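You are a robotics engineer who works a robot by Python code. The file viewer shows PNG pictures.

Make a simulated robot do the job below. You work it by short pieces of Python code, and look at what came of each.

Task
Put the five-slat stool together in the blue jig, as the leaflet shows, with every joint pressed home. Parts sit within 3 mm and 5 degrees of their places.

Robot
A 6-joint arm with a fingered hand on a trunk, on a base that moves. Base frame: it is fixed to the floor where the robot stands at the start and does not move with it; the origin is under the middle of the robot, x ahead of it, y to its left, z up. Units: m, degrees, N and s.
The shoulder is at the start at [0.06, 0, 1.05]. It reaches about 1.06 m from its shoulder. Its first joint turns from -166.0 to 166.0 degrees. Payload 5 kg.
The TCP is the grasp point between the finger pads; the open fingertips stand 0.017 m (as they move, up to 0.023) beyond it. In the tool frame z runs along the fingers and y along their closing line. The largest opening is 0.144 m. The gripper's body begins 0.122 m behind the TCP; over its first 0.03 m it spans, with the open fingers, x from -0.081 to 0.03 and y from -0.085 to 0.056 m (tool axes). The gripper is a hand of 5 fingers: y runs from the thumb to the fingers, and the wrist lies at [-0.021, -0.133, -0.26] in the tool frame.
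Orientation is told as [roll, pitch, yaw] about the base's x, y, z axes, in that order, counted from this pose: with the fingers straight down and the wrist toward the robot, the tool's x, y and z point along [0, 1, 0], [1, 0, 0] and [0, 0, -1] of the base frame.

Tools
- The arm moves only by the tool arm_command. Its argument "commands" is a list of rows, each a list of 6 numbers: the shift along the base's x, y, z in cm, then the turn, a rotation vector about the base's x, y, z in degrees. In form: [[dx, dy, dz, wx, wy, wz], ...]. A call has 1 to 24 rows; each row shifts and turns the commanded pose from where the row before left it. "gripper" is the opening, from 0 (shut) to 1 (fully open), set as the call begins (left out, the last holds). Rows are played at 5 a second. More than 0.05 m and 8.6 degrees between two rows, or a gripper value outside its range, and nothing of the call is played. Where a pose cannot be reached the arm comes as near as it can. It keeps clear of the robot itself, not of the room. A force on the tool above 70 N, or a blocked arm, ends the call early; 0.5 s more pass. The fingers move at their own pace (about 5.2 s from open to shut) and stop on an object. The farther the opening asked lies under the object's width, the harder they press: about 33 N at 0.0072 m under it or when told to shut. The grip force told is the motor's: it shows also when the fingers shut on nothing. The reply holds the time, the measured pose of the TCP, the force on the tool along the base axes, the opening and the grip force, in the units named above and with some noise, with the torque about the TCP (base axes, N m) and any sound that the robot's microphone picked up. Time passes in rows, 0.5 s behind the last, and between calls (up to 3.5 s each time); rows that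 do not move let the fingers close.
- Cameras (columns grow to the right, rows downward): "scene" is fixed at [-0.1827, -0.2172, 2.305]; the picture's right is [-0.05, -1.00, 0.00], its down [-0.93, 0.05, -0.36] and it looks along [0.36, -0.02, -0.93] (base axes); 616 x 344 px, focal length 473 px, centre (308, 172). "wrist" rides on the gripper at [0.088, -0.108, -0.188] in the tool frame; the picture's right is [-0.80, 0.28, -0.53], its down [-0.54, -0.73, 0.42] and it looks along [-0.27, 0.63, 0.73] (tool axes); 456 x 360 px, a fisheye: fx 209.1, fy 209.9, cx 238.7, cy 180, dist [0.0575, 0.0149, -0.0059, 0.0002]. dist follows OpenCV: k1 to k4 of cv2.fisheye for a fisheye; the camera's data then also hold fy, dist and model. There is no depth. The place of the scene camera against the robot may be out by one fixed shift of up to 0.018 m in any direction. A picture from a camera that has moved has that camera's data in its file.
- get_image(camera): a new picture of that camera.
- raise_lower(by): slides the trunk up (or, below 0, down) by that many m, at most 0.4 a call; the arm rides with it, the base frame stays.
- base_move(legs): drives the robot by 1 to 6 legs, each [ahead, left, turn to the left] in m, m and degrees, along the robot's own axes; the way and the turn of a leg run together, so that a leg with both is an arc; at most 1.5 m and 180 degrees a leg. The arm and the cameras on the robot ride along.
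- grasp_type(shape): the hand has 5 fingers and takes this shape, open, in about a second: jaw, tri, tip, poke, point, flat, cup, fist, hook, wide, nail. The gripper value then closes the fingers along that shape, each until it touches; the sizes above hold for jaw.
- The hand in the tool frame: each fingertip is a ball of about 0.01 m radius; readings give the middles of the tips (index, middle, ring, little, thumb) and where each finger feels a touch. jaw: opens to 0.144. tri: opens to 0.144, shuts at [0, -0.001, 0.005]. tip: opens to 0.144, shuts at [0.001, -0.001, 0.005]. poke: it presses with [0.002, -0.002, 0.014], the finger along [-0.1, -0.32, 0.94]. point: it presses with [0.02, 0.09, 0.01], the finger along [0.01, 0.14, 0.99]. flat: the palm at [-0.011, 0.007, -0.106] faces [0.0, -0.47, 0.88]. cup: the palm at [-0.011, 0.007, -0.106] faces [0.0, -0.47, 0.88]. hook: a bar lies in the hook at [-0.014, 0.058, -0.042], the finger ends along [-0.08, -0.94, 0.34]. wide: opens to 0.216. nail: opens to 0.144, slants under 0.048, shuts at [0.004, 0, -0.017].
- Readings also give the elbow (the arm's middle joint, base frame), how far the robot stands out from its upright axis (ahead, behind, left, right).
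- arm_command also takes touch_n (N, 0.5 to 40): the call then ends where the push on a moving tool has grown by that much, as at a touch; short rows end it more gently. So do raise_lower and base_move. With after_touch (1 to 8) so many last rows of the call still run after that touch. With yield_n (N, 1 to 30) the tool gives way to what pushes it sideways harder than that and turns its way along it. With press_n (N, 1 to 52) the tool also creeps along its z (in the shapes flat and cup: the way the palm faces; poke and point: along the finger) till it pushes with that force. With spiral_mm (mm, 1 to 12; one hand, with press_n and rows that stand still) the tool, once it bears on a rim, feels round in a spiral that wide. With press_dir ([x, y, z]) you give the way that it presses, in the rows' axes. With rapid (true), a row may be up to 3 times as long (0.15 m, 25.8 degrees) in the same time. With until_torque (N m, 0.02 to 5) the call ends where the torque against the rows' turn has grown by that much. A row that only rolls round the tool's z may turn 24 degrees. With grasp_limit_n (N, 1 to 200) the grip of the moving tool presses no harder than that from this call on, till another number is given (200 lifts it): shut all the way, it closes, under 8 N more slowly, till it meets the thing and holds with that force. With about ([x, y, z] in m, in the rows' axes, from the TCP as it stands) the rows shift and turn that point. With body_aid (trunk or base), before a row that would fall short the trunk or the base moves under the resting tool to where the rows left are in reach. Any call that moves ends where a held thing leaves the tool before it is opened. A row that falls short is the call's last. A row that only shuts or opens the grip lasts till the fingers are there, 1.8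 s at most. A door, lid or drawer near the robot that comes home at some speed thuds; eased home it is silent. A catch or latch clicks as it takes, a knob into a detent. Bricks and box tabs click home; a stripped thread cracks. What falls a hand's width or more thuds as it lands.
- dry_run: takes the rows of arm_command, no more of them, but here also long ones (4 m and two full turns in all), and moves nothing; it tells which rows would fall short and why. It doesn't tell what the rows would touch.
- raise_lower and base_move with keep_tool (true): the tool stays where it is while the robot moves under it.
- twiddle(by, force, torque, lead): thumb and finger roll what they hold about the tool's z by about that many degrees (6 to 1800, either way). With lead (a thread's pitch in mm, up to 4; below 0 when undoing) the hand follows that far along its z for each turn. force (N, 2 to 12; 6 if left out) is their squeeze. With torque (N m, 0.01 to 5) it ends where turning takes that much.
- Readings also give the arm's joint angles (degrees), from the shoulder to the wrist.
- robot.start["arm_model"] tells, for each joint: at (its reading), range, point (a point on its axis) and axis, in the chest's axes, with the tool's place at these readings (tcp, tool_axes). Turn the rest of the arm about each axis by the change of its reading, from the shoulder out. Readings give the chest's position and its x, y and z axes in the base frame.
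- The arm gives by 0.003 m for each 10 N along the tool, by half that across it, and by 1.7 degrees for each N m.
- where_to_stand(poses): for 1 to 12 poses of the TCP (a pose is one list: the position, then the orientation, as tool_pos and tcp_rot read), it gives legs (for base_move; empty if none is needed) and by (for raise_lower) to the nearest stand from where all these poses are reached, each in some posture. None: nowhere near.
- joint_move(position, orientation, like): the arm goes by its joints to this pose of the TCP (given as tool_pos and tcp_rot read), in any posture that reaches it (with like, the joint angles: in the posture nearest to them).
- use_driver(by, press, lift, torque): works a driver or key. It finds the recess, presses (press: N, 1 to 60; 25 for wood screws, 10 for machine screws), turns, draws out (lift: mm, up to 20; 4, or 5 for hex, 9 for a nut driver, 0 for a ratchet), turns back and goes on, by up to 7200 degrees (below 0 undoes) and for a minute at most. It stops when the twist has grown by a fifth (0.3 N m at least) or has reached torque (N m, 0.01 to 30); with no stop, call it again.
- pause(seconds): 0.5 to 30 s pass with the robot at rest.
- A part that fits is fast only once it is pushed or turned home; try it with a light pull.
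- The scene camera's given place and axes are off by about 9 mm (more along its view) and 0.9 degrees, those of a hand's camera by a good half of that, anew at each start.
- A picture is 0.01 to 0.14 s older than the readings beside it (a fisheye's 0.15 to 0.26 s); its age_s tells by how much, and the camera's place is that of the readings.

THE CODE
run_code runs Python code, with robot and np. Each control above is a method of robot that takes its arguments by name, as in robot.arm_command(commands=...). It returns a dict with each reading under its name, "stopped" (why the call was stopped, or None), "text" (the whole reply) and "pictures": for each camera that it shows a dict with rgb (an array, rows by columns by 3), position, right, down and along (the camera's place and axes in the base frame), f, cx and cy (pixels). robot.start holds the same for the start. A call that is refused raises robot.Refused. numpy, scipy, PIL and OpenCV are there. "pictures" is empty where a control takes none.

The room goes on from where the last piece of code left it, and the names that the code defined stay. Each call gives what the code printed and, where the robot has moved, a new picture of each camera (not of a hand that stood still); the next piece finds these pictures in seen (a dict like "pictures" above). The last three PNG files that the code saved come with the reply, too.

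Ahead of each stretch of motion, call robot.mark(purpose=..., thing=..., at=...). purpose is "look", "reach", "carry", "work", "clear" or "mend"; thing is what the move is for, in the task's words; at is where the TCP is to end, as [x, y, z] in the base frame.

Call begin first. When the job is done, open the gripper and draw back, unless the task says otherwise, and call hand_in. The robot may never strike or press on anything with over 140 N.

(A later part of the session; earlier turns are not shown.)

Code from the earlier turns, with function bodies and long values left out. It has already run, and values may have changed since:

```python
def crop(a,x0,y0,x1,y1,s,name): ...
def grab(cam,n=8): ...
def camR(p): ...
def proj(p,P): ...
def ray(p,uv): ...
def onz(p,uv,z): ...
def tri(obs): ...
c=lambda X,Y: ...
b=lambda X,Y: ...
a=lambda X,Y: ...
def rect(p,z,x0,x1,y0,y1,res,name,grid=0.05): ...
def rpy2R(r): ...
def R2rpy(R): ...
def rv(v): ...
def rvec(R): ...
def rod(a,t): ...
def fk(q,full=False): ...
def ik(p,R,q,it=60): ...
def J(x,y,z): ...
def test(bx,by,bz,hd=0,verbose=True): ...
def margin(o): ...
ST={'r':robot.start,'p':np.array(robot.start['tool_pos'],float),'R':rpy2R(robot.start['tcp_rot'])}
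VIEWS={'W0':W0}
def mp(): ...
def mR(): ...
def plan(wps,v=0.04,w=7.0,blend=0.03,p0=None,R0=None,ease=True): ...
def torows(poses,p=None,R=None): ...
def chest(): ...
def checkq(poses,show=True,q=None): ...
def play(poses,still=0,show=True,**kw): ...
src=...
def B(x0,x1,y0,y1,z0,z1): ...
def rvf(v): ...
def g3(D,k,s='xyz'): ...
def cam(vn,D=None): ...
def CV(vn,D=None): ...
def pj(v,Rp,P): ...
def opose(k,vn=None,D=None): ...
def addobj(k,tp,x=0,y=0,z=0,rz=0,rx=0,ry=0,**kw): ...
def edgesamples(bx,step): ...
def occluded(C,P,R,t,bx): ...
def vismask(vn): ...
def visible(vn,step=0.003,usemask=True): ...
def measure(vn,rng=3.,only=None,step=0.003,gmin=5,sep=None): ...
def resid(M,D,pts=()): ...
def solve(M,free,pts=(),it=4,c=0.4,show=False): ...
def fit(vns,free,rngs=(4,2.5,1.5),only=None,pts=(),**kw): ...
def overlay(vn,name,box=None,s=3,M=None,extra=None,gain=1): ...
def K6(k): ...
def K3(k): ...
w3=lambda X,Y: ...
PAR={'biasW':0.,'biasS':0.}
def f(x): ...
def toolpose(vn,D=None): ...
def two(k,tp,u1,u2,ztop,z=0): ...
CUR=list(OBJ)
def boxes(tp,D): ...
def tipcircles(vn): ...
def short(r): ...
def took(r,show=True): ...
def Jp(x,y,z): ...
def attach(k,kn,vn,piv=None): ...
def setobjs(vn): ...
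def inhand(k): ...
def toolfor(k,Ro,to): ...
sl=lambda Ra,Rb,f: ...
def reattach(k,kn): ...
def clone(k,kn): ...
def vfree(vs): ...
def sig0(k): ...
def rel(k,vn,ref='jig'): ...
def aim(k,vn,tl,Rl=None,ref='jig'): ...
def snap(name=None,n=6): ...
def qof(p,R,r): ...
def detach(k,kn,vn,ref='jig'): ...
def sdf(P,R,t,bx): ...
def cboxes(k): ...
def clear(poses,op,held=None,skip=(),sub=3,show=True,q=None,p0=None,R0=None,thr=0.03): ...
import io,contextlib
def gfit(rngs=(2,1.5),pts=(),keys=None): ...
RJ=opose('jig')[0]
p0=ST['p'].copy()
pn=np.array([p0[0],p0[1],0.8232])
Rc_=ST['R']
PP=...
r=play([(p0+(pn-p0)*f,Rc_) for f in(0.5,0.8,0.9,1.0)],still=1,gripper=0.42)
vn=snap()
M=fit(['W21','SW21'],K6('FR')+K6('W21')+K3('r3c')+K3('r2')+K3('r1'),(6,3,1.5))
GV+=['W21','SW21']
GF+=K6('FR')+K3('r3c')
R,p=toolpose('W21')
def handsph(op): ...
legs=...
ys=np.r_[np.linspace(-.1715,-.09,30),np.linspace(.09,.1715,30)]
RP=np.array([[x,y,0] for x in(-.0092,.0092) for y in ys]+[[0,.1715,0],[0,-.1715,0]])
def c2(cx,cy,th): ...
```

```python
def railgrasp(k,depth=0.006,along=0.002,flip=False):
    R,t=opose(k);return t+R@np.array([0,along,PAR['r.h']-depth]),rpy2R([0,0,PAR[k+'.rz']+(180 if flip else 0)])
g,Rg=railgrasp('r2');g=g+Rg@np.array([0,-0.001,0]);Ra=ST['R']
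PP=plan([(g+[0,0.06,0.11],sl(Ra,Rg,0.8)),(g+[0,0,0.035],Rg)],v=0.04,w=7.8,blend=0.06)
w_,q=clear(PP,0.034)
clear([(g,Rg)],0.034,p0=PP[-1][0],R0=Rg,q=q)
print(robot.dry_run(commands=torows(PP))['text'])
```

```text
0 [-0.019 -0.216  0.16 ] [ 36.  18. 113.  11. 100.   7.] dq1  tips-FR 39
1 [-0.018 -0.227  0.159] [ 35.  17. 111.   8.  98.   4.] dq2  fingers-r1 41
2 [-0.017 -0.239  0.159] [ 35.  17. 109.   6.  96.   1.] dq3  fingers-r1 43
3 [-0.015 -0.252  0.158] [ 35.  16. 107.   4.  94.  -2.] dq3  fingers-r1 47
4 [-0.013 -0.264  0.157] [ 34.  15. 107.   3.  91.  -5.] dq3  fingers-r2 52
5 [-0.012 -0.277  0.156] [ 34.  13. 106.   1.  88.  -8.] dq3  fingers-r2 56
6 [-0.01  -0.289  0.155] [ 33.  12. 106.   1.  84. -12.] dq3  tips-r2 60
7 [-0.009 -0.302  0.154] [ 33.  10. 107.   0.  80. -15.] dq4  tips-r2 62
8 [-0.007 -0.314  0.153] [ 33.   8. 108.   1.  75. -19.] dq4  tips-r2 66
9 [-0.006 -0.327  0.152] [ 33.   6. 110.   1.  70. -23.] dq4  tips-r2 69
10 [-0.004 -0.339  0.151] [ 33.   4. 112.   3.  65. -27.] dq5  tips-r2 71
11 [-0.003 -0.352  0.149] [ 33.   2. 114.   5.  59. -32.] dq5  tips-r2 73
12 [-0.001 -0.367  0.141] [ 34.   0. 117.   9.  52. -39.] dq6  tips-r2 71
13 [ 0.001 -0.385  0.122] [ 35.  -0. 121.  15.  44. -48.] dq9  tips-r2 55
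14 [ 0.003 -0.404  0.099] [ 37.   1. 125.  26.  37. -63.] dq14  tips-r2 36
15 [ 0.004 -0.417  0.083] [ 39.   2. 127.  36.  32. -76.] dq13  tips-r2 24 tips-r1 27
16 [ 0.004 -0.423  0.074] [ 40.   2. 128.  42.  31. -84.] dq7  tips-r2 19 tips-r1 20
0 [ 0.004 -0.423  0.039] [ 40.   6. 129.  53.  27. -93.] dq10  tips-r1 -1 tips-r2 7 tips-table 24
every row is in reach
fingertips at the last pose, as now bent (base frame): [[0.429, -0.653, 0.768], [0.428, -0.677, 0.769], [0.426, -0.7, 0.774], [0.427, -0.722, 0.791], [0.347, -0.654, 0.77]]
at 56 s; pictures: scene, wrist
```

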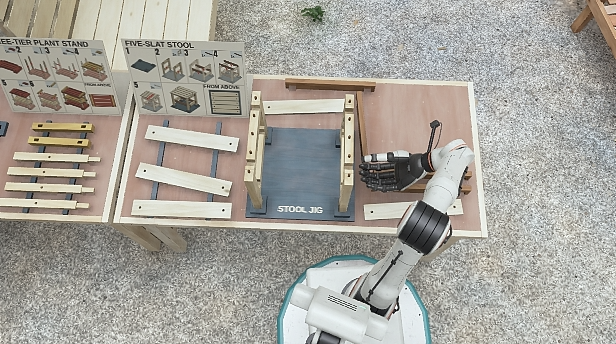

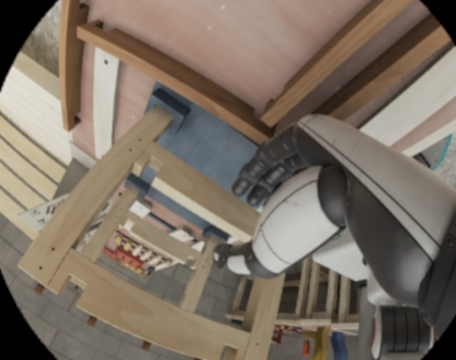

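```python
g,Rg=railgrasp('r2')
PP=plan([(g+[0,0.06,0.11],sl(Ra,Rg,0.85)),(g+[0,0,0.03],Rg)],v=0.033,w=7.8,blend=0.05)
robot.mark(purpose='reach',thing='first lower rail',at=g.tolist())
play(PP,gripper=0.19)
vn=snap()
M=fit([vn],K6(vn),(4,2,1.5))
overlay(vn,'a.png',(100,100,340,340),5,M,extra=tipcircles(vn))
print(toolpose(vn)[1]-ST['p'])
```

```text
clock: 60.4 | tool_pos: [0.3898, -0.6559, 0.77] | tcp_rot: [0.1, 0.0, -5.5] | contact_force: [-0.4, 0.6, -0.3] | torque: [-0.01, 0.02, 0.01] | opening: 0.0268 | finger_force: 0.1 | fingertips: [[0.0079, 0.0232, 0.005], [-0.0164, 0.0237, 0.0065], [-0.0395, 0.0246, 0.0005], [-0.0612, 0.0268, -0.0167], [-0.0001, -0.0251, 0.0042]] | joint angles: [39.0, 3.1, 0.0, 128.2, 43.6, 29.5, -83.5]
view W22 track err mm [ 1.1  2.3 -0.5] deg [ 0.14  0.03 -0.34]
n 1520 med|r| 0.137
W22.x 0.1±0.1; W22.y 0.0±0.1; W22.z 0.5±0.1; W22.rx 0.08±0.05; W22.ry -0.12±0.03; W22.rz 0.04±0.02
[0.0012 0.0024 0.    ]
at 60 s; pictures: scene, wrist, a.png
```

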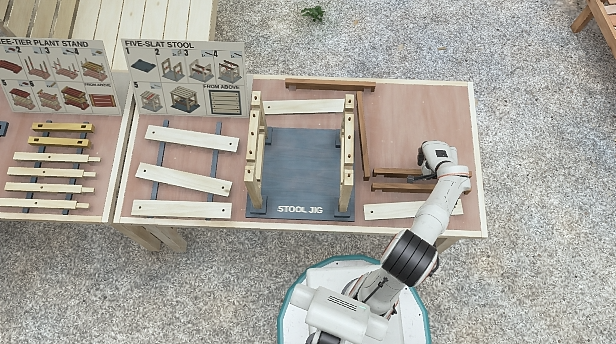

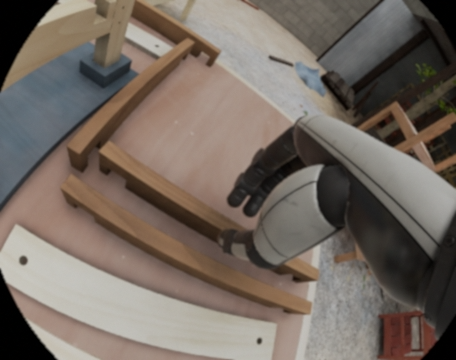

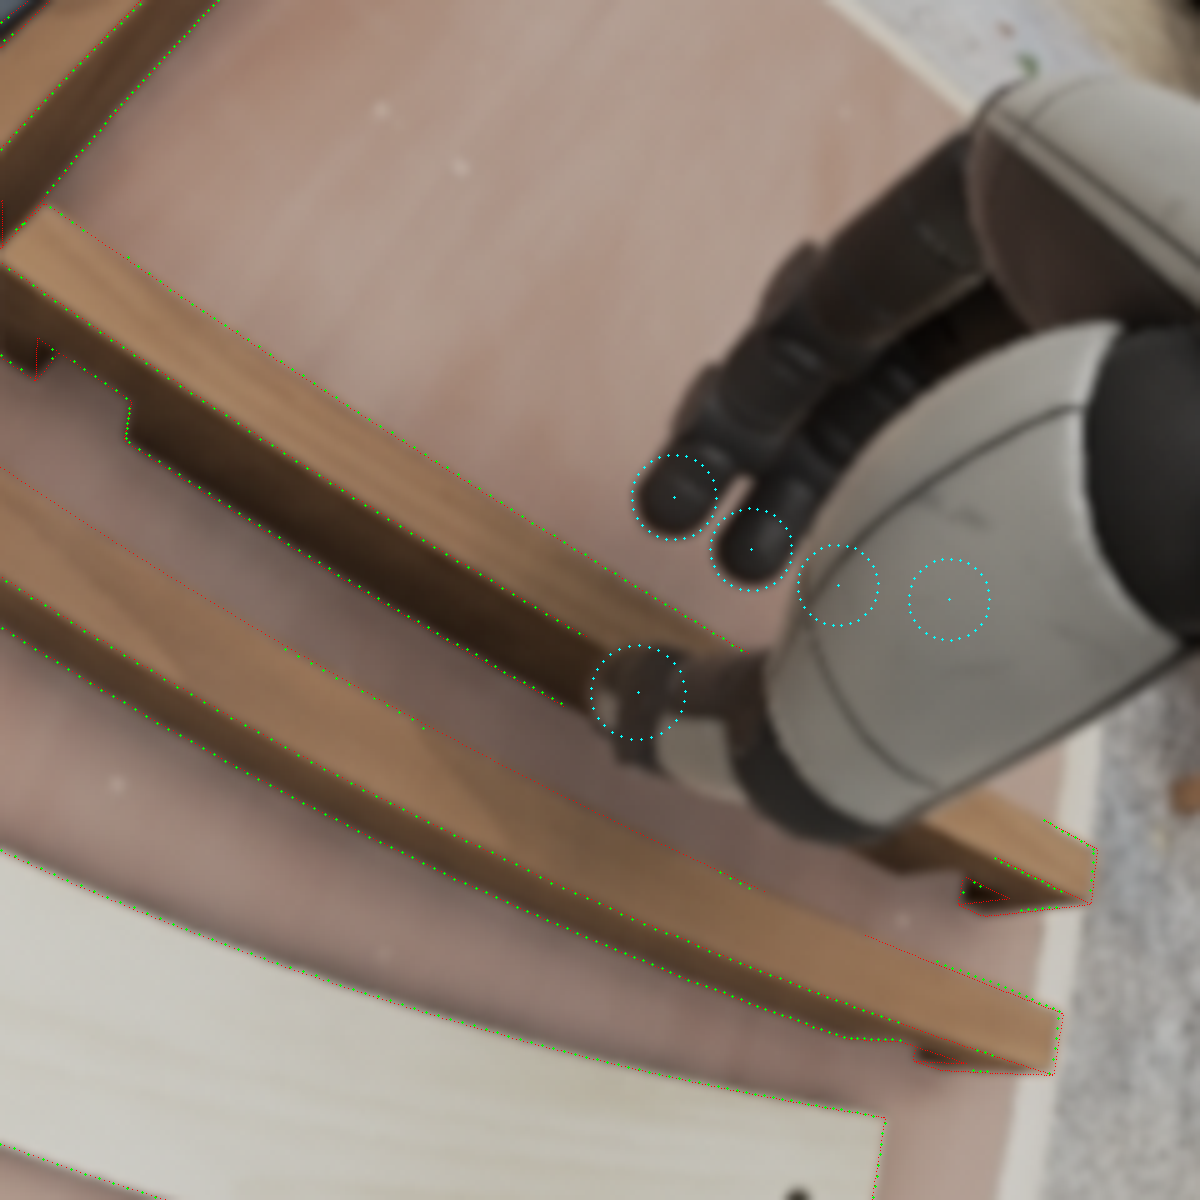

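```python
GV+=['W22','SW22']
g2=g+np.array([-0.0015,-0.002,0.0])
r=play(plan([(g2,Rg)],v=0.012,ease=False),touch_n=4)
if not r['stopped'] and 'touch' not in r:
    r=play([],still=1,gripper=0.0)
vn=snap()
attach('r2','r2h',vn,piv=[0,0,0.035]);setobjs(vn)
M=fit([vn],K6('r2h')+K6(vn),(5,3,1.5))
overlay(vn,'a.png',(60,80,360,320),4.5,M,extra=tipcircles(vn),gain=1.3)
```

```text
clock: 62.0 | tool_pos: [0.3876, -0.6605, 0.7401] | tcp_rot: [0.1, 0.0, -5.5] | contact_force: [-0.2, 0.4, 0.6] | torque: [0.03, 0.02, 0.03] | opening: 0.0268 | finger_force: 0.0 | fingertips: [[0.0079, 0.0232, 0.005], [-0.0164, 0.0237, 0.0065], [-0.0395, 0.0246, 0.0005], [-0.0612, 0.0268, -0.0167], [-0.0001, -0.0251, 0.0042]] | joint angles: [39.4, 6.4, 0.0, 129.4, 52.7, 26.8, -92.4]
clock: 63.3 | tool_pos: [0.3874, -0.6602, 0.74] | tcp_rot: [0.1, 0.0, -5.5] | contact_force: [-0.6, -0.4, -0.3] | mean force: [0.18, -0.18, 0.34] | torque: [0.02, 0.01, 0.04] | opening: 0.0153 | finger_force: 33.2 | fingertips: [[0.0096, 0.0179, 0.0057], [-0.0146, 0.0171, 0.0046], [-0.0396, 0.0152, -0.0006], [-0.0596, 0.0169, -0.016], [0.0025, -0.0159, 0.0028]] | touch: [[0.01, 0.0121, 0.0048], [-0.0144, 0.0086, 0.0046], [-0.0376, 0.0077, 0.0007], -, [0.001, -0.0077, 0.0029]] | joint angles: [39.4, 6.4, 0.0, 129.4, 52.8, 26.8, -92.4]
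view W23 track err mm [ 0.7  1.9 -0.5] deg [ 0.2  -0.03 -0.33]
n 1275 med|r| 0.14
r2h.x 18.1±3.5; r2h.y 12.2±1.3; r2h.z 20.1±2.3; r2h.rx 3.34±0.70; r2h.ry -11.30±1.09; r2h.rz 5.96±0.73; W23.x 0.6±0.0; W23.y 1.2±0.1; W23.z -0.2±0.1; W23.rx -0.00±0.05; W23.ry -0.08±0.03; W23.rz 0.04±0.02
at 63 s; pictures: scene, wrist, a.png
```

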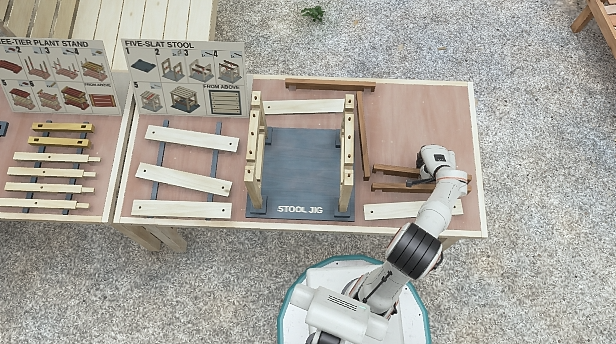

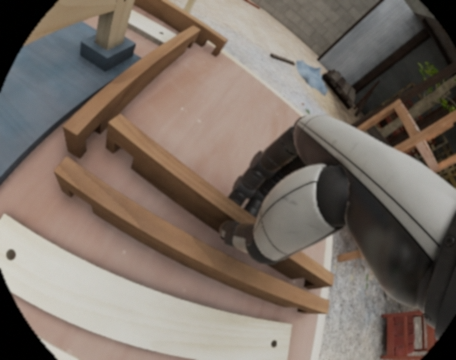

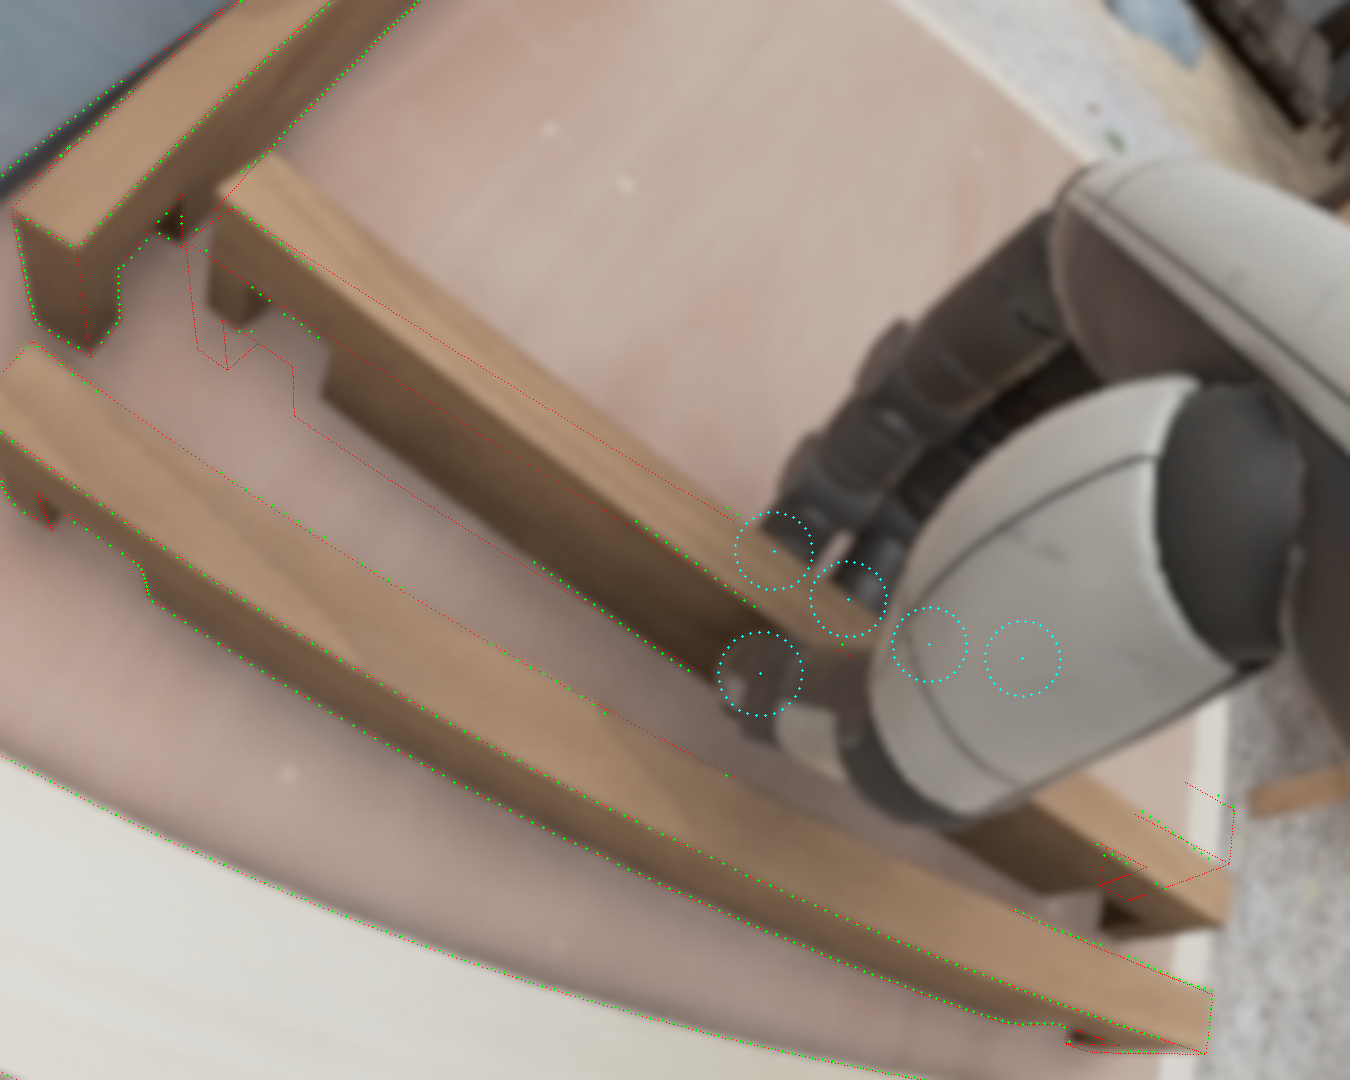

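```python
def quiet(f,*a,**k):
    with contextlib.redirect_stdout(io.StringIO()): return f(*a,**k)
def score(k,vns):
    M=sum([measure(v,1.5,[k]) for v in vns],[])
    if not M: return 0
    r=resid(M,PAR);w=np.concatenate([m['w'] for m in M]);return float((w*np.exp(-0.5*(r/0.35)**2)).sum())
def multifit(k,vns,starts):
    base={c:PAR[c] for c in K6(k)};best=None
    for s in starts:
        PAR.update(base)
        for c,v in s.items(): PAR[k+'.'+c]+=v
        try: quiet(fit,vns,K6(k),(4,2.5,1.5),only=[k])
        except Exception as e: continue
        sc=score(k,vns)
        if best is None or sc>best[0]: best=(sc,{c:PAR[c] for c in K6(k)},s)
    PAR.update(best[1]);print('best',round(best[0],1),best[2])
CUR[CUR.index('r2h')]='r2';attach('r2','r2h','W23',piv=[0,0,0.035]);setobjs('W23')
multifit('r2h',['W23','SW23'],[{'rz':a} for a in(2,3.5,5,6.5)])
M=fit(['W23','SW23'],K6('r2h')+K6('W23'),(2,1.5))
print(rel('r2h','W23'))
overlay('W23','a.png',(60,80,360,320),4.5,M,gain=1.3)
def railpose(k,x,y,z,th): return toolfor(k,RJ@rvf([0,0,th]),Jp(x,y,z))
p0,R0_=ST['p'],ST['R']
A=[(p0+[0,0,0.07],R0_),railpose('r2h',0.0,-0.36,0.33,-22),railpose('r2h',0.0,-0.27,0.375,-35),railpose('r2h',-0.01,-0.03,0.375,-58),railpose('r2h',-0.012,0.0,0.345,-60)]
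PP=plan(A,v=0.045,w=7,blend=0.05);w_,q=clear(PP,0.018,'r2h')
```

```text
best 231.0 {'rz': 3.5}
n 3421 med|r| 0.122
r2h.x -2.3±0.5; r2h.y 0.7±0.3; r2h.z 3.1±0.4; r2h.rx 2.42±0.20; r2h.ry -0.00±0.26; r2h.rz 4.98±0.16; W23.x 0.6±0.0; W23.y 1.2±0.1; W23.z -0.2±0.1; W23.rx -0.01±0.05; W23.ry -0.09±0.03; W23.rz 0.04±0.02
(array([ 0.0042, -0.4243,  0.0007]), array([ 0.1194,  2.4333, -4.9644]))
0 [ 0.004 -0.425  0.059] [ 40.   4. 129.  46.  29. -88.] dq6  held-table 7 tips-r1 8 held-r3c 19 held-r1 20
1 [ 0.004 -0.424  0.099] [ 40.  -0. 127.  36.  33. -78.] dq10  held-r3c 18 held-r1 20 tips-r1 24
2 [ 0.003 -0.416  0.142] [ 38.  -5. 125.  27.  37. -67.] dq10  held-r3c 33
3 [ 0.003 -0.406  0.185] [ 36. -10. 124.  18.  40. -56.] dq11  held-r3c 73
4 [ 0.002 -0.394  0.227] [ 34. -13. 121.  10.  44. -45.] dq10  held-FR 77
5 [ 0.001 -0.383  0.27 ] [ 32. -16. 118.   2.  49. -36.] dq9  held-FR 60
6 [ 0.001 -0.372  0.313] [ 29. -18. 114.  -5.  54. -28.] dq7  held-FR 51
7 [ 0.    -0.358  0.353] [ 26. -20. 109. -13.  60. -21.] dq7  held-FR 40
8 [ 0.    -0.329  0.381] [ 19. -21. 106. -24.  65.  -8.] dq12  held-FR 32
9 [ 0.    -0.29   0.401] [  9. -21. 103. -36.  72.   6.] dq14  held-FR 31
10 [-0.    -0.249  0.412] [ -1. -19. 101. -48.  80.  18.] dq11  held-FR 46
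11 [-0.002 -0.205  0.413] [-10. -17.  99. -57.  88.  28.] dq9  held-FR 51
12 [-0.004 -0.161  0.413] [-18. -14.  96. -64.  96.  35.] dq8  held-FR 52
13 [-0.005 -0.117  0.413] [-25. -10.  92. -71. 105.  41.] dq8  held-FR 52
14 [-0.007 -0.073  0.413] [-31.  -4.  87. -77. 113.  44.] dq8  held-FR 52
15 [-0.009 -0.032  0.406] [-36.   1.  82. -81. 121.  47.] dq7  held-FR 48
16 [-0.01  -0.009  0.392] [-38.   4.  81. -82. 123.  50.] dq3  held-FR 49
17 [-0.011  0.002  0.383] [-39.   5.  81. -82. 123.  52.] dq1  held-FR 50
at 63 s; pictures: a.png
```

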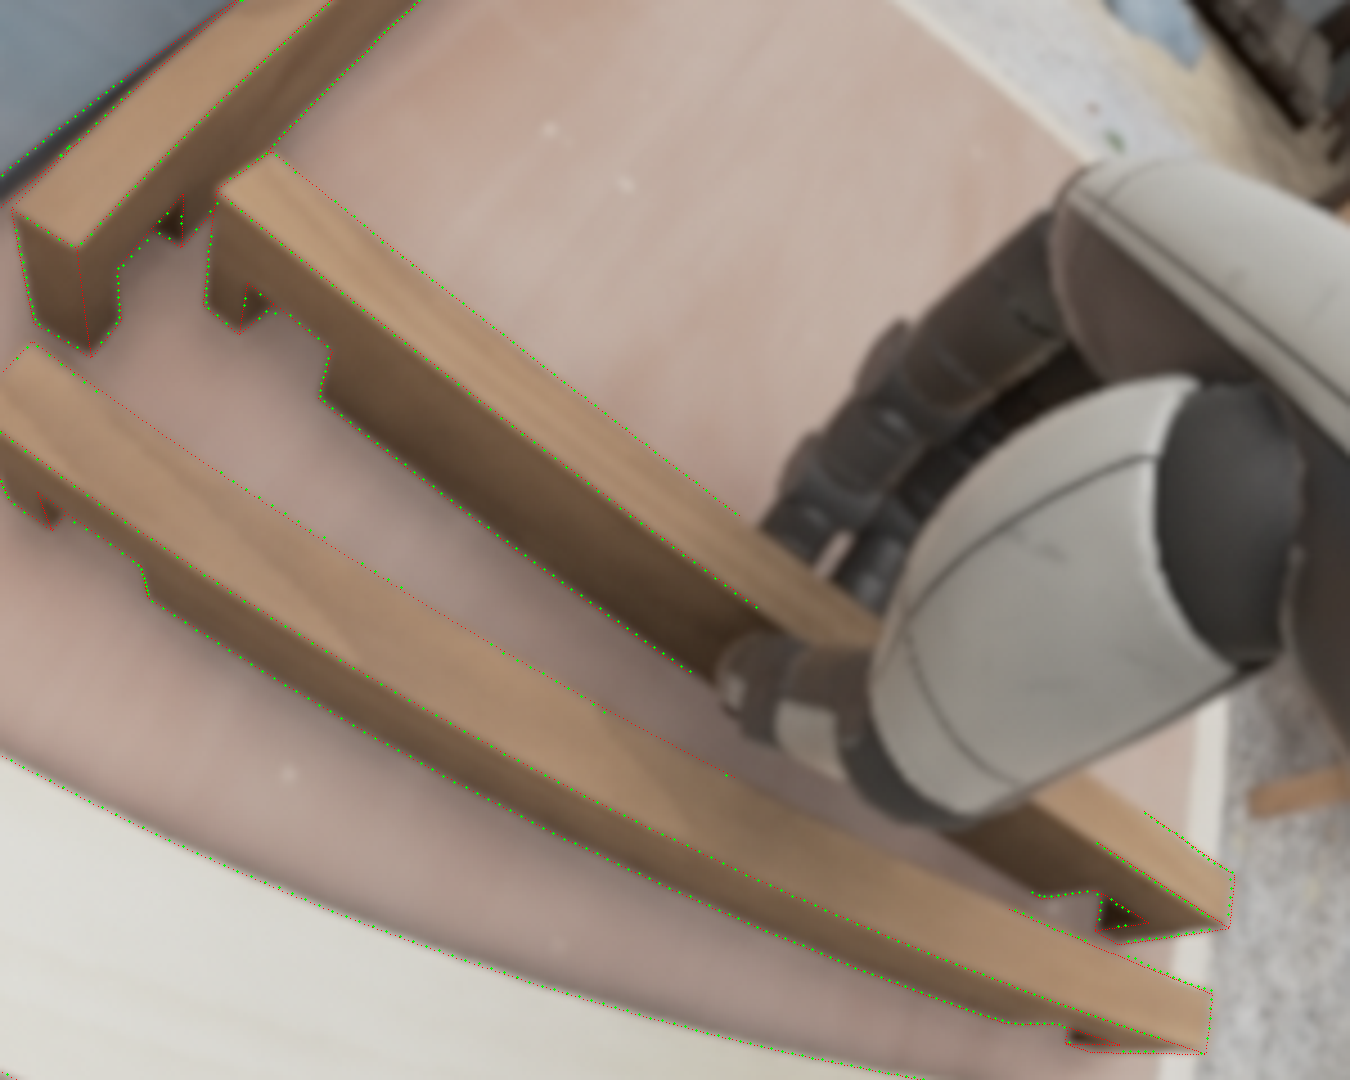

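```python
A[-1]=railpose('r2h',-0.012,0.0,0.32,-60)
PP=plan(A,v=0.042,w=7,blend=0.05);print(clear(PP[1:],0.018,'r2h',show=False,p0=PP[0][0]))
d=robot.dry_run(commands=torows(PP))['text'];print(d)
if d.startswith('every row'):
    robot.mark(purpose='carry',thing='first lower rail',at=railpose('r2h',0.0914,0,0.098,0)[0].tolist())
    play(PP)
    vn=snap()
    reattach('r2h','r2i');setobjs(vn)
    multifit('r2i',[vn,'S'+vn],[{},{'ry':2},{'ry':-2},{'rz':2}])
    M=fit([vn,'S'+vn],K6('r2i')+K6(vn),(3,2,1.5))
    print(rel('r2i',vn))
    overlay(vn,'a.png',(0,40,380,360),3.5,M,gain=1.3)
```

```text
(np.float64(0.017964172117274135), array([-38.9765,   4.2927,   0.    ,  85.0204, -79.5063, 118.9265,  56.6401]))
every row is in reach
fingertips at the last pose, as now bent (base frame): [[0.43, -0.245, 1.053], [0.408, -0.256, 1.054], [0.386, -0.266, 1.059], [0.368, -0.276, 1.076], [0.407, -0.219, 1.055]]
clock: 68.4 | tool_pos: [0.4129, -0.233, 1.0584] | tcp_rot: [0.2, -2.5, -60.8] | contact_force: [-0.4, 0.8, -1.9] | torque: [0.01, -0.01, -0.02] | opening: 0.0144 | finger_force: 33.3 | fingertips: [[0.0083, 0.0175, 0.006], [-0.0156, 0.017, 0.0055], [-0.0396, 0.0152, -0.0006], [-0.0596, 0.0169, -0.016], [0.002, -0.0158, 0.0029]] | touch: [[0.0083, 0.012, 0.0054], [-0.015, 0.0095, 0.0048], [-0.0379, 0.0077, -0.0003], -, [0.0001, -0.0082, 0.0027]] | joint angles: [-38.9, 4.8, 0.0, 84.4, -79.5, 119.1, 56.6]
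view W24 track err mm [1.4 1.5 0.3] deg [ 0.12 -0.04 -0.27]
best 193.0 {}
n 3007 med|r| 0.121
r2i.x -1.8±0.5; r2i.y 1.2±0.3; r2i.z 4.0±0.4; r2i.rx -0.20±0.21; r2i.ry -1.29±0.23; r2i.rz 1.02±0.15; W24.x 0.2±0.1; W24.y 0.6±0.1; W24.z 0.5±0.2; W24.rx -0.07±0.04; W24.ry -0.00±0.03; W24.rz -0.15±0.03
(array([-0.0104,  0.0015,  0.32  ]), array([ -1.1963,   0.3731, -61.487 ]))
at 68 s; pictures: scene, wrist, a.png
```

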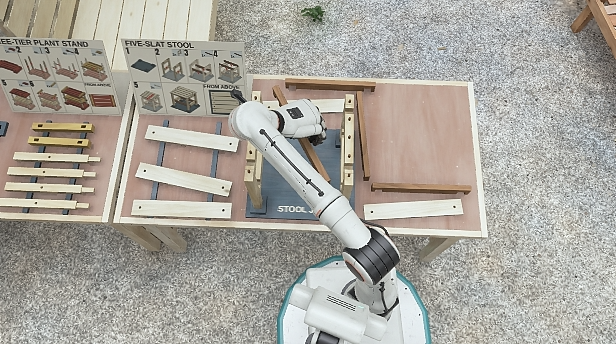

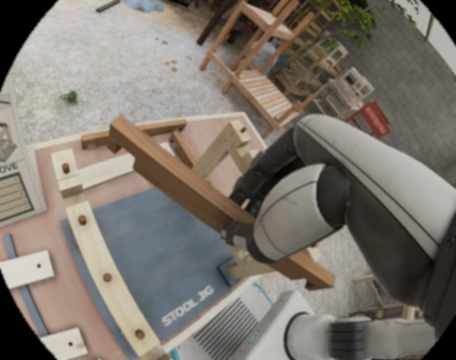

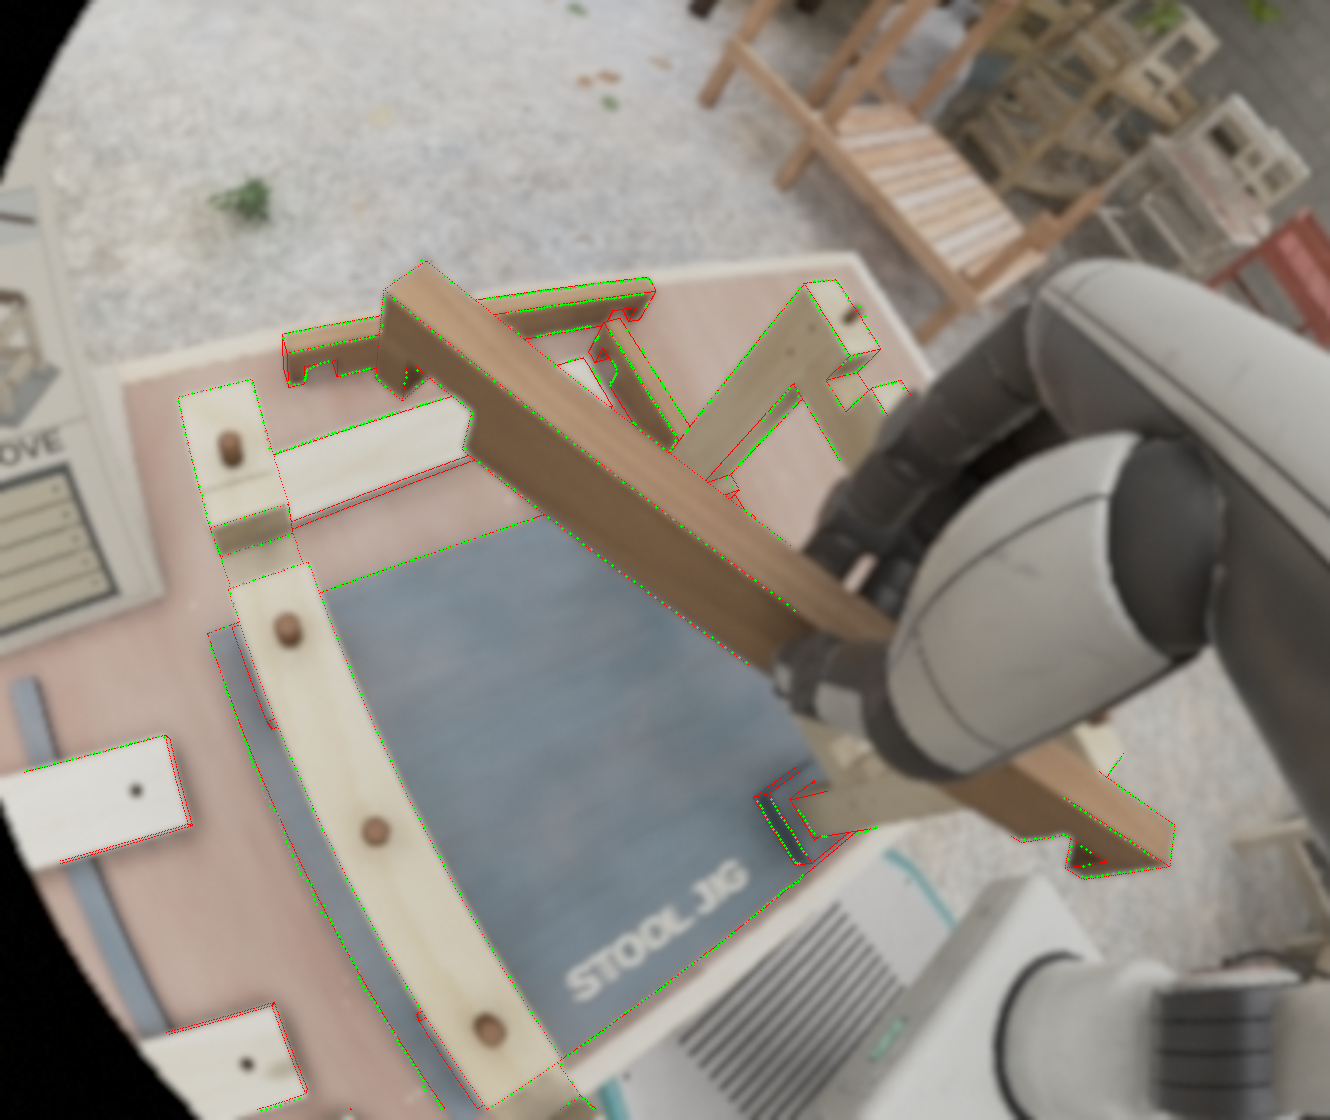

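```python
GV+=['W24','SW24'];GF+=K6('r2i')
M=gfit(keys=('n ','f.','r.','s','tz','wc','jig','FL','FR','r2i'));RJ=opose('jig')[0]
def thread(k,sg):
    W=[(-0.018,0.0,0.205,-59),(-0.036,0.010,0.19,-51),(-0.041,0.022,0.19,-45),(-0.031,0.034,0.19,-40),(-0.012,0.038,0.19,-35),(0.012,0.032,0.19,-26),(0.05,0.012,0.183,-11),(0.084,0,0.166,-1),(0.0905,0,0.153,0)]
    return [railpose(k,sg*x,sg*y,z,th) for x,y,z,th in W]
PP=plan(thread('r2i',1),v=0.024,w=5,blend=0.012);w_,q=clear(PP,0.018,'r2i')
clear([railpose('r2i',0.0914,0,0.098,0)],0.018,None,p0=PP[-1][0],R0=PP[-1][1],q=q)
print(robot.dry_run(commands=torows(PP))['text'])
```

```text
n 32067 med|r| 0.117
f.lw 35.2±0.1; f.lt 25.5±0.1; f.H 299.2±0.4; f.h1 45.6±0.1; f.h2 45.0±0.1; f.z2 129.7±0.3; f.nc1 91.3±0.1; f.nc2 91.3±0.1; f.nd1 23.1±0.1; f.nd2 22.9±0.1; f.nw 20.4±0.1; r.L 342.2±0.4; r.t 18.3±0.1; r.h 45.5±0.1; r.nw 27.5±0.3; r.nd 23.2±0.2; s.w 55.3±0.1; s.L 342.1±0.4; s.t 12.6±0.1; sx 131.8±0.1; sy 144.5±0.1; tz 700.9±0.5; wc.x -4.8±0.5; wc.y -5.0±0.4; wc.z 1.3±0.4; wc.rx 0.37±0.04; wc.ry -0.17±0.04; wc.rz -0.12±0.04; sc.x -4.1±1.2; sc.y -11.9±1.3; sc.z -10.5±1.4; sc.rx -0.31±0.04; sc.ry -0.07±0.04; sc.rz -0.09±0.04; jig.x 421.8±0.5; jig.y -237.6±0.4; jig.rz -5.18±0.05; sA.x 570.1±0.8; sA.y 159.2±0.8; sA.rz -12.05±0.08; sB.x 411.3±0.8; sB.y 182.7±0.8; sB.rz -15.59±0.09; sC.x 301.7±1.1; sC.y 184.3±1.3; sC.rz -4.92±0.09; sD.x 687.2±0.6; sD.y -268.4±0.4; sD.rz -1.08±0.06; sE.x 263.3±0.4; sE.y -617.7±0.4; sE.rz 0.62±0.05; sA.z 11.9±0.4; sB.z 11.8±0.7; sC.z 12.4±2.7; FL.x 0.4±0.2; FL.y 145.1±0.4; FL.z 12.6±0.3; FL.rx 0.12±0.08; FL.ry -0.06±0.05; FL.rz -0.13±0.05; FR.x -0.4±0.2; FR.y -145.2±0.3; FR.z 12.7±0.3; FR.rx 0.00±0.08; FR.ry 0.00±0.05; FR.rz -0.07±0.08; r2i.x -1.8±0.7; r2i.y 1.2±0.4; r2i.z 3.5±0.6; r2i.rx -0.28±0.22; r2i.ry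 -1.30±0.25; r2i.rz 1.03±0.16
0 [-0.011  0.002  0.347] [-39.   4.  87. -78. 117.  59.] dq2  held-FL 41
1 [-0.012  0.002  0.326] [-39.   3.  91. -76. 113.  63.] dq3  held-FL 39
2 [-0.014  0.002  0.303] [-39.   3.  95. -74. 108.  67.] dq4  held-FL 38
3 [-0.015  0.002  0.279] [-39.   2.  98. -72. 104.  71.] dq4  held-FL 37
4 [-0.017  0.002  0.256] [-39.   2. 102. -70. 100.  75.] dq4  held-FL 36
5 [-0.023  0.005  0.239] [-40.   1. 105. -69.  96.  77.] dq4  held-FL 27
6 [-0.034  0.011  0.23 ] [-42.  -1. 109. -68.  92.  77.] dq4  held-FL 20
7 [-0.039  0.021  0.229] [-43.  -2. 111. -67.  88.  76.] dq3  held-FL 20 held-FR 28
8 [-0.035  0.032  0.229] [-43.  -3. 111. -66.  85.  74.] dq3  held-FL 24 held-FR 27
9 [-0.02   0.039  0.229] [-41.  -2. 110. -64.  80.  71.] dq4  held-FL 26 held-FR 27
10 [-0.005  0.038  0.229] [-39.  -2. 110. -62.  74.  67.] dq5  held-FR 25 held-FL 26
11 [0.008 0.035 0.228] [-37.  -3. 111. -60.  68.  63.] dq5  held-FL 27
12 [0.02  0.029 0.227] [-34.  -3. 112. -57.  62.  59.] dq5  held-FL 28
13 [0.033 0.023 0.225] [-31.  -3. 112. -53.  56.  53.] dq5  held-FL 27
14 [0.045 0.016 0.222] [-28.  -3. 113. -48.  51.  47.] dq6  held-FL 26
15 [0.06  0.01  0.216] [-24.  -3. 112. -42.  45.  39.] dq7  held-FL 24
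16 [0.076 0.004 0.207] [-21.  -1. 112. -35.  40.  30.] dq9  held-FL 20 held-FR 27
17 [0.085 0.002 0.198] [-20.   1. 112. -31.  37.  26.] dq4  held-FL 17 held-FR 17
18 [0.089 0.002 0.192] [-19.   1. 112. -30.  35.  25.] dq1  held-FL 11 held-FR 11
0 [0.09  0.002 0.137] [-19.   5. 116. -35.  27.  34.] dq9  cam-FL 42
every row is in reach
fingertips at the last pose, as now bent (base frame): [[0.53, -0.235, 0.887], [0.529, -0.259, 0.887], [0.527, -0.282, 0.892], [0.527, -0.303, 0.908], [0.496, -0.242, 0.888]]
at 68 s; pictures: scene, wrist
```

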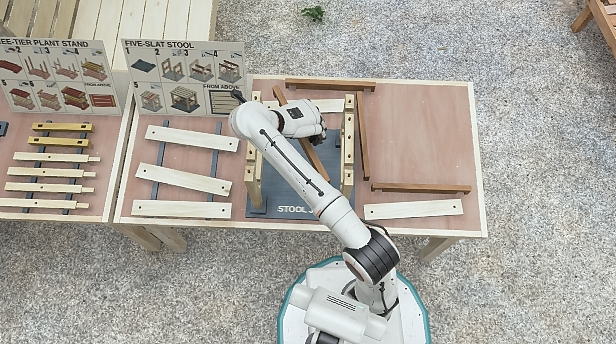

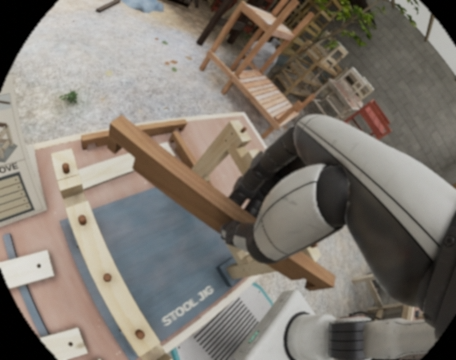

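```python
play(PP)
def look(k,kn,starts=({},),extra=(),show=True):
    vn=snap();reattach(k,kn);setobjs(vn)
    if len(starts)>1: multifit(kn,[vn,'S'+vn],starts)
    M=fit([vn,'S'+vn],K6(kn)+K6(vn)+list(extra),(4,2.5,1.5))
    e,a=rel(kn,vn);print('in jig mm',(e*1e3).round(1),'deg',a.round(2))
    R,t=opose(kn,vn);Rj,tj=opose('jig')
    for s in(1,-1): print(' end',s,(Rj.T@(t+R@[0,s*PAR['sy'],0]-tj)*1e3).round(1))
    if show: overlay(vn,'a.png',(30,50,380,340),4,M,gain=1.3)
    return vn
vn=look('r2i','r2j',[{},{'ry':2},{'ry':-2},{'rz':2}])
overlay('S'+vn,'b.png',(230,70,380,230),7)
```

```text
clock: 72.7 | tool_pos: [0.5126, -0.2436, 0.8918] | tcp_rot: [1.4, -2.2, 0.2] | contact_force: [0.4, -0.7, -1.0] | torque: [0.01, 0.0, 0.01] | opening: 0.0149 | finger_force: 32.8 | fingertips: [[0.0071, 0.0167, 0.0045], [-0.0156, 0.0165, 0.0048], [-0.0396, 0.0152, -0.0006], [-0.0596, 0.0169, -0.016], [-0.0018, -0.0173, 0.0025]] | touch: [[0.0073, 0.0097, 0.0059], [-0.016, 0.0085, 0.0047], [-0.0382, 0.0083, -0.0001], -, [-0.0005, -0.0091, 0.0028]] | joint angles: [-19.3, 1.8, 0.0, 111.3, -30.6, 35.5, 25.3]
view W25 track err mm [ 1.7 -0.   0.2] deg [ 0.13  0.07 -0.3 ]
best 176.0 {'ry': 2}
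n 2777 med|r| 0.124
r2j.x -3.0±0.7; r2j.y 0.0±0.3; r2j.z 3.4±0.5; r2j.rx -2.64±0.23; r2j.ry 0.81±0.30; r2j.rz -2.45±0.18; W25.x -0.6±0.1; W25.y 0.5±0.0; W25.z -0.4±0.1; W25.rx 0.05±0.03; W25.ry 0.17±0.03; W25.rz 0.05±0.03
in jig mm [ 91.8  -0.1 152.8] deg [ 1.19 -2.34  2.17]
 end 1 [ 86.3 144.3 155.7]
 end -1 [  97.4 -144.5  149.9]
at 73 s; pictures: scene, wrist, a.png, b.png
```

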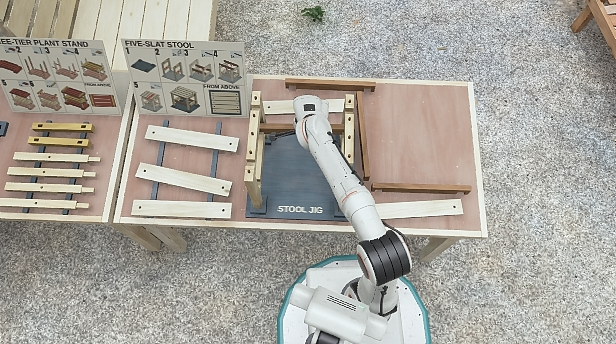

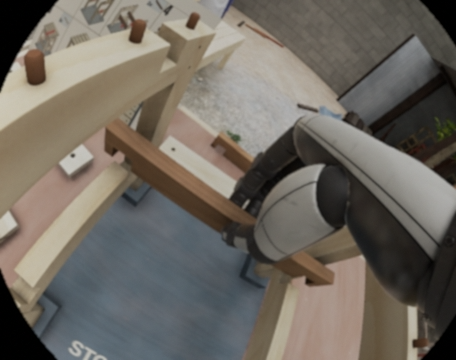

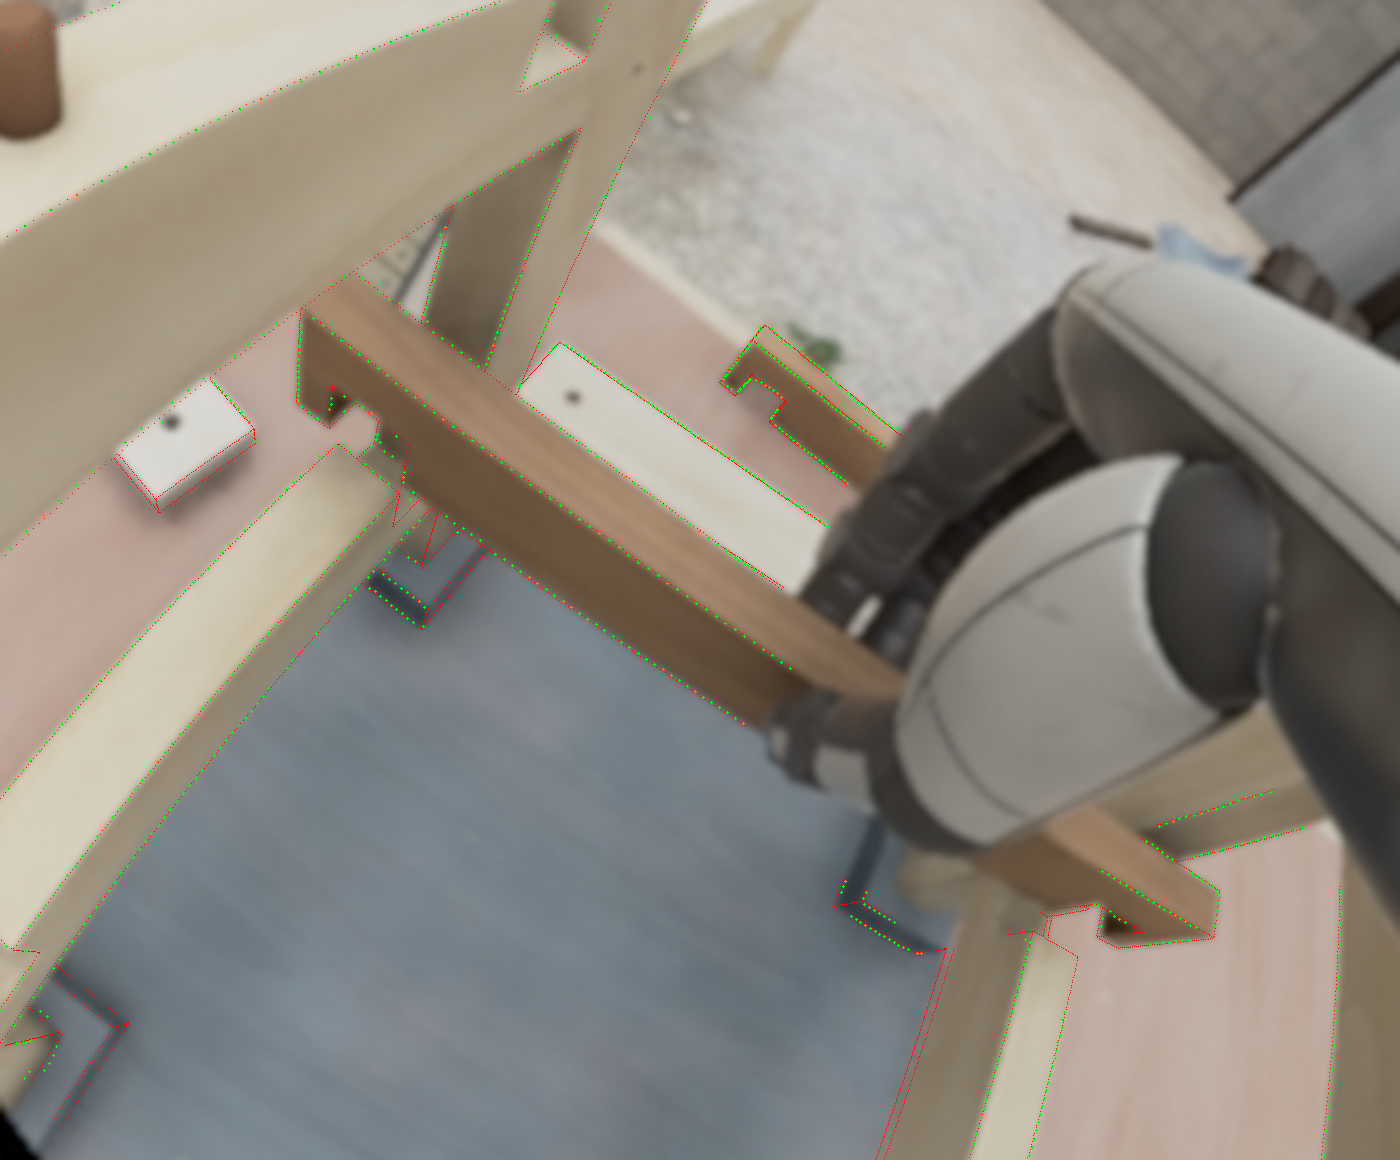

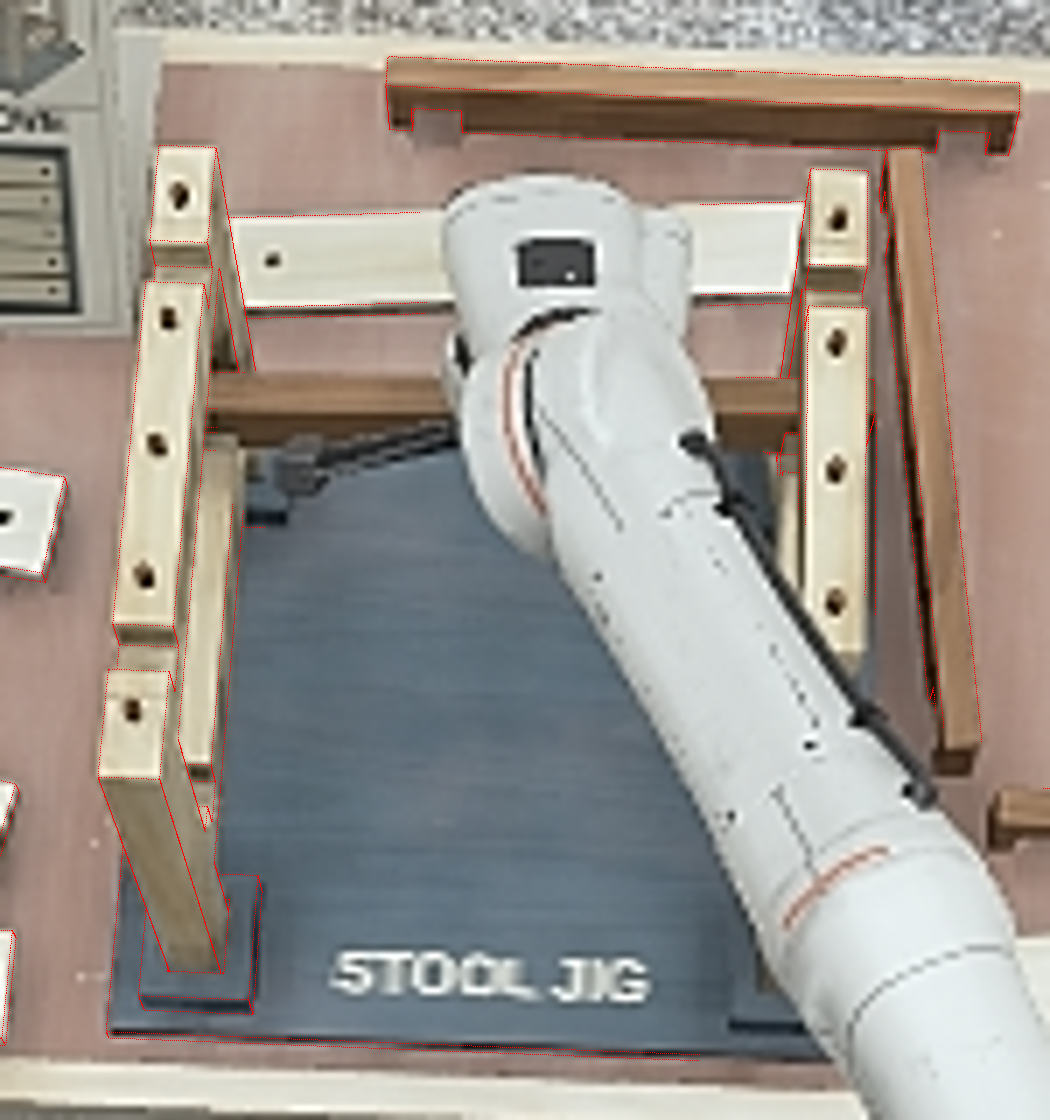

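```python
s_=src[src.index('def vismask'):src.index('def visible')]
s_=s_.replace("(P[4],P[5],.052),(P[5],P[6],.06),(P[6],T([-.022,-.03,-.15]),.05)","(P[4],P[5],.047),(P[5],P[6],.05),(P[6],T([-.022,-.03,-.15]),.042)").replace("T([.088,-.108,-.2]),.035)","T([.094,-.112,-.205]),.014)").replace("-.09]),.032)","-.09]),.024)")
exec(s_)
for v in VIEWS.values(): v.pop('mask',None)
clone('FL','FL2');clone('FR','FR2');setobjs('W25')
M=fit(['W25','SW25'],K6('r2j')+K6('W25')+K3('FL2')+K3('FR2'),(2.5,1.5));print(rel('r2j','W25'))
pe,Re=aim('r2j','W25',[0.0913,0,0.148])
play(plan([(pe,Re)],v=0.006,w=1.5,ease=False))
vn=look('r2j','r2k',[{},{'ry':2},{'ry':-2},{'rz':2}])
```

```text
n 2857 med|r| 0.119
r2j.x -3.1±0.7; r2j.y -0.0±0.3; r2j.z 3.4±0.4; r2j.rx -2.64±0.22; r2j.ry 0.86±0.29; r2j.rz -2.48±0.18; W25.x -1.1±0.3; W25.y 0.6±0.2; W25.z -0.2±0.1; W25.rx -0.01±0.03; W25.ry 0.14±0.04; W25.rz 0.05±0.05; FL2.x 0.1±0.2; FL2.y 145.3±0.2; FL2.rz -0.07±0.06; FR2.x -0.3±0.4; FR2.y -146.0±0.3; FR2.rz -0.01±0.24
(array([ 0.0914, -0.0001,  0.1531]), array([ 1.1815, -2.3688,  2.1973]))
clock: 73.7 | tool_pos: [0.5131, -0.2426, 0.8862] | tcp_rot: [0.3, 0.0, -1.6] | contact_force: [0.3, -0.8, -1.9] | torque: [-0.01, -0.01, -0.03] | opening: 0.0149 | finger_force: 32.6 | fingertips: [[0.0071, 0.0167, 0.0045], [-0.0156, 0.0165, 0.0048], [-0.0396, 0.0152, -0.0006], [-0.0596, 0.0169, -0.016], [-0.0018, -0.0173, 0.0025]] | touch: [[0.0083, 0.0097, 0.0044], [-0.0152, 0.0089, 0.0045], [-0.0382, 0.0086, 0.0], -, [-0.0007, -0.0092, 0.0028]] | joint angles: [-20.1, 3.9, 0.0, 108.8, -33.0, 39.8, 26.5]
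view W26 track err mm [ 1.   0.5 -1.3] deg [ 0.   -0.08  0.08]
best 178.9 {'rz': 2}
n 2830 med|r| 0.118
r2k.x -3.2±0.8; r2k.y -0.0±0.3; r2k.z 3.3±0.6; r2k.rx 0.01±0.24; r2k.ry 0.02±0.37; r2k.rz -0.02±0.23; W26.x -1.3±0.1; W26.y 0.3±0.0; W26.z 1.0±0.1; W26.rx -0.01±0.03; W26.ry 0.09±0.03; W26.rz -0.06±0.03
in jig mm [ 90.4   0.2 147.7] deg [-0.09 -0.19  0.31]
 end 1 [ 89.6 144.7 147.5]
 end -1 [  91.2 -144.4  147.9]
at 74 s; pictures: scene, wrist, a.png
```

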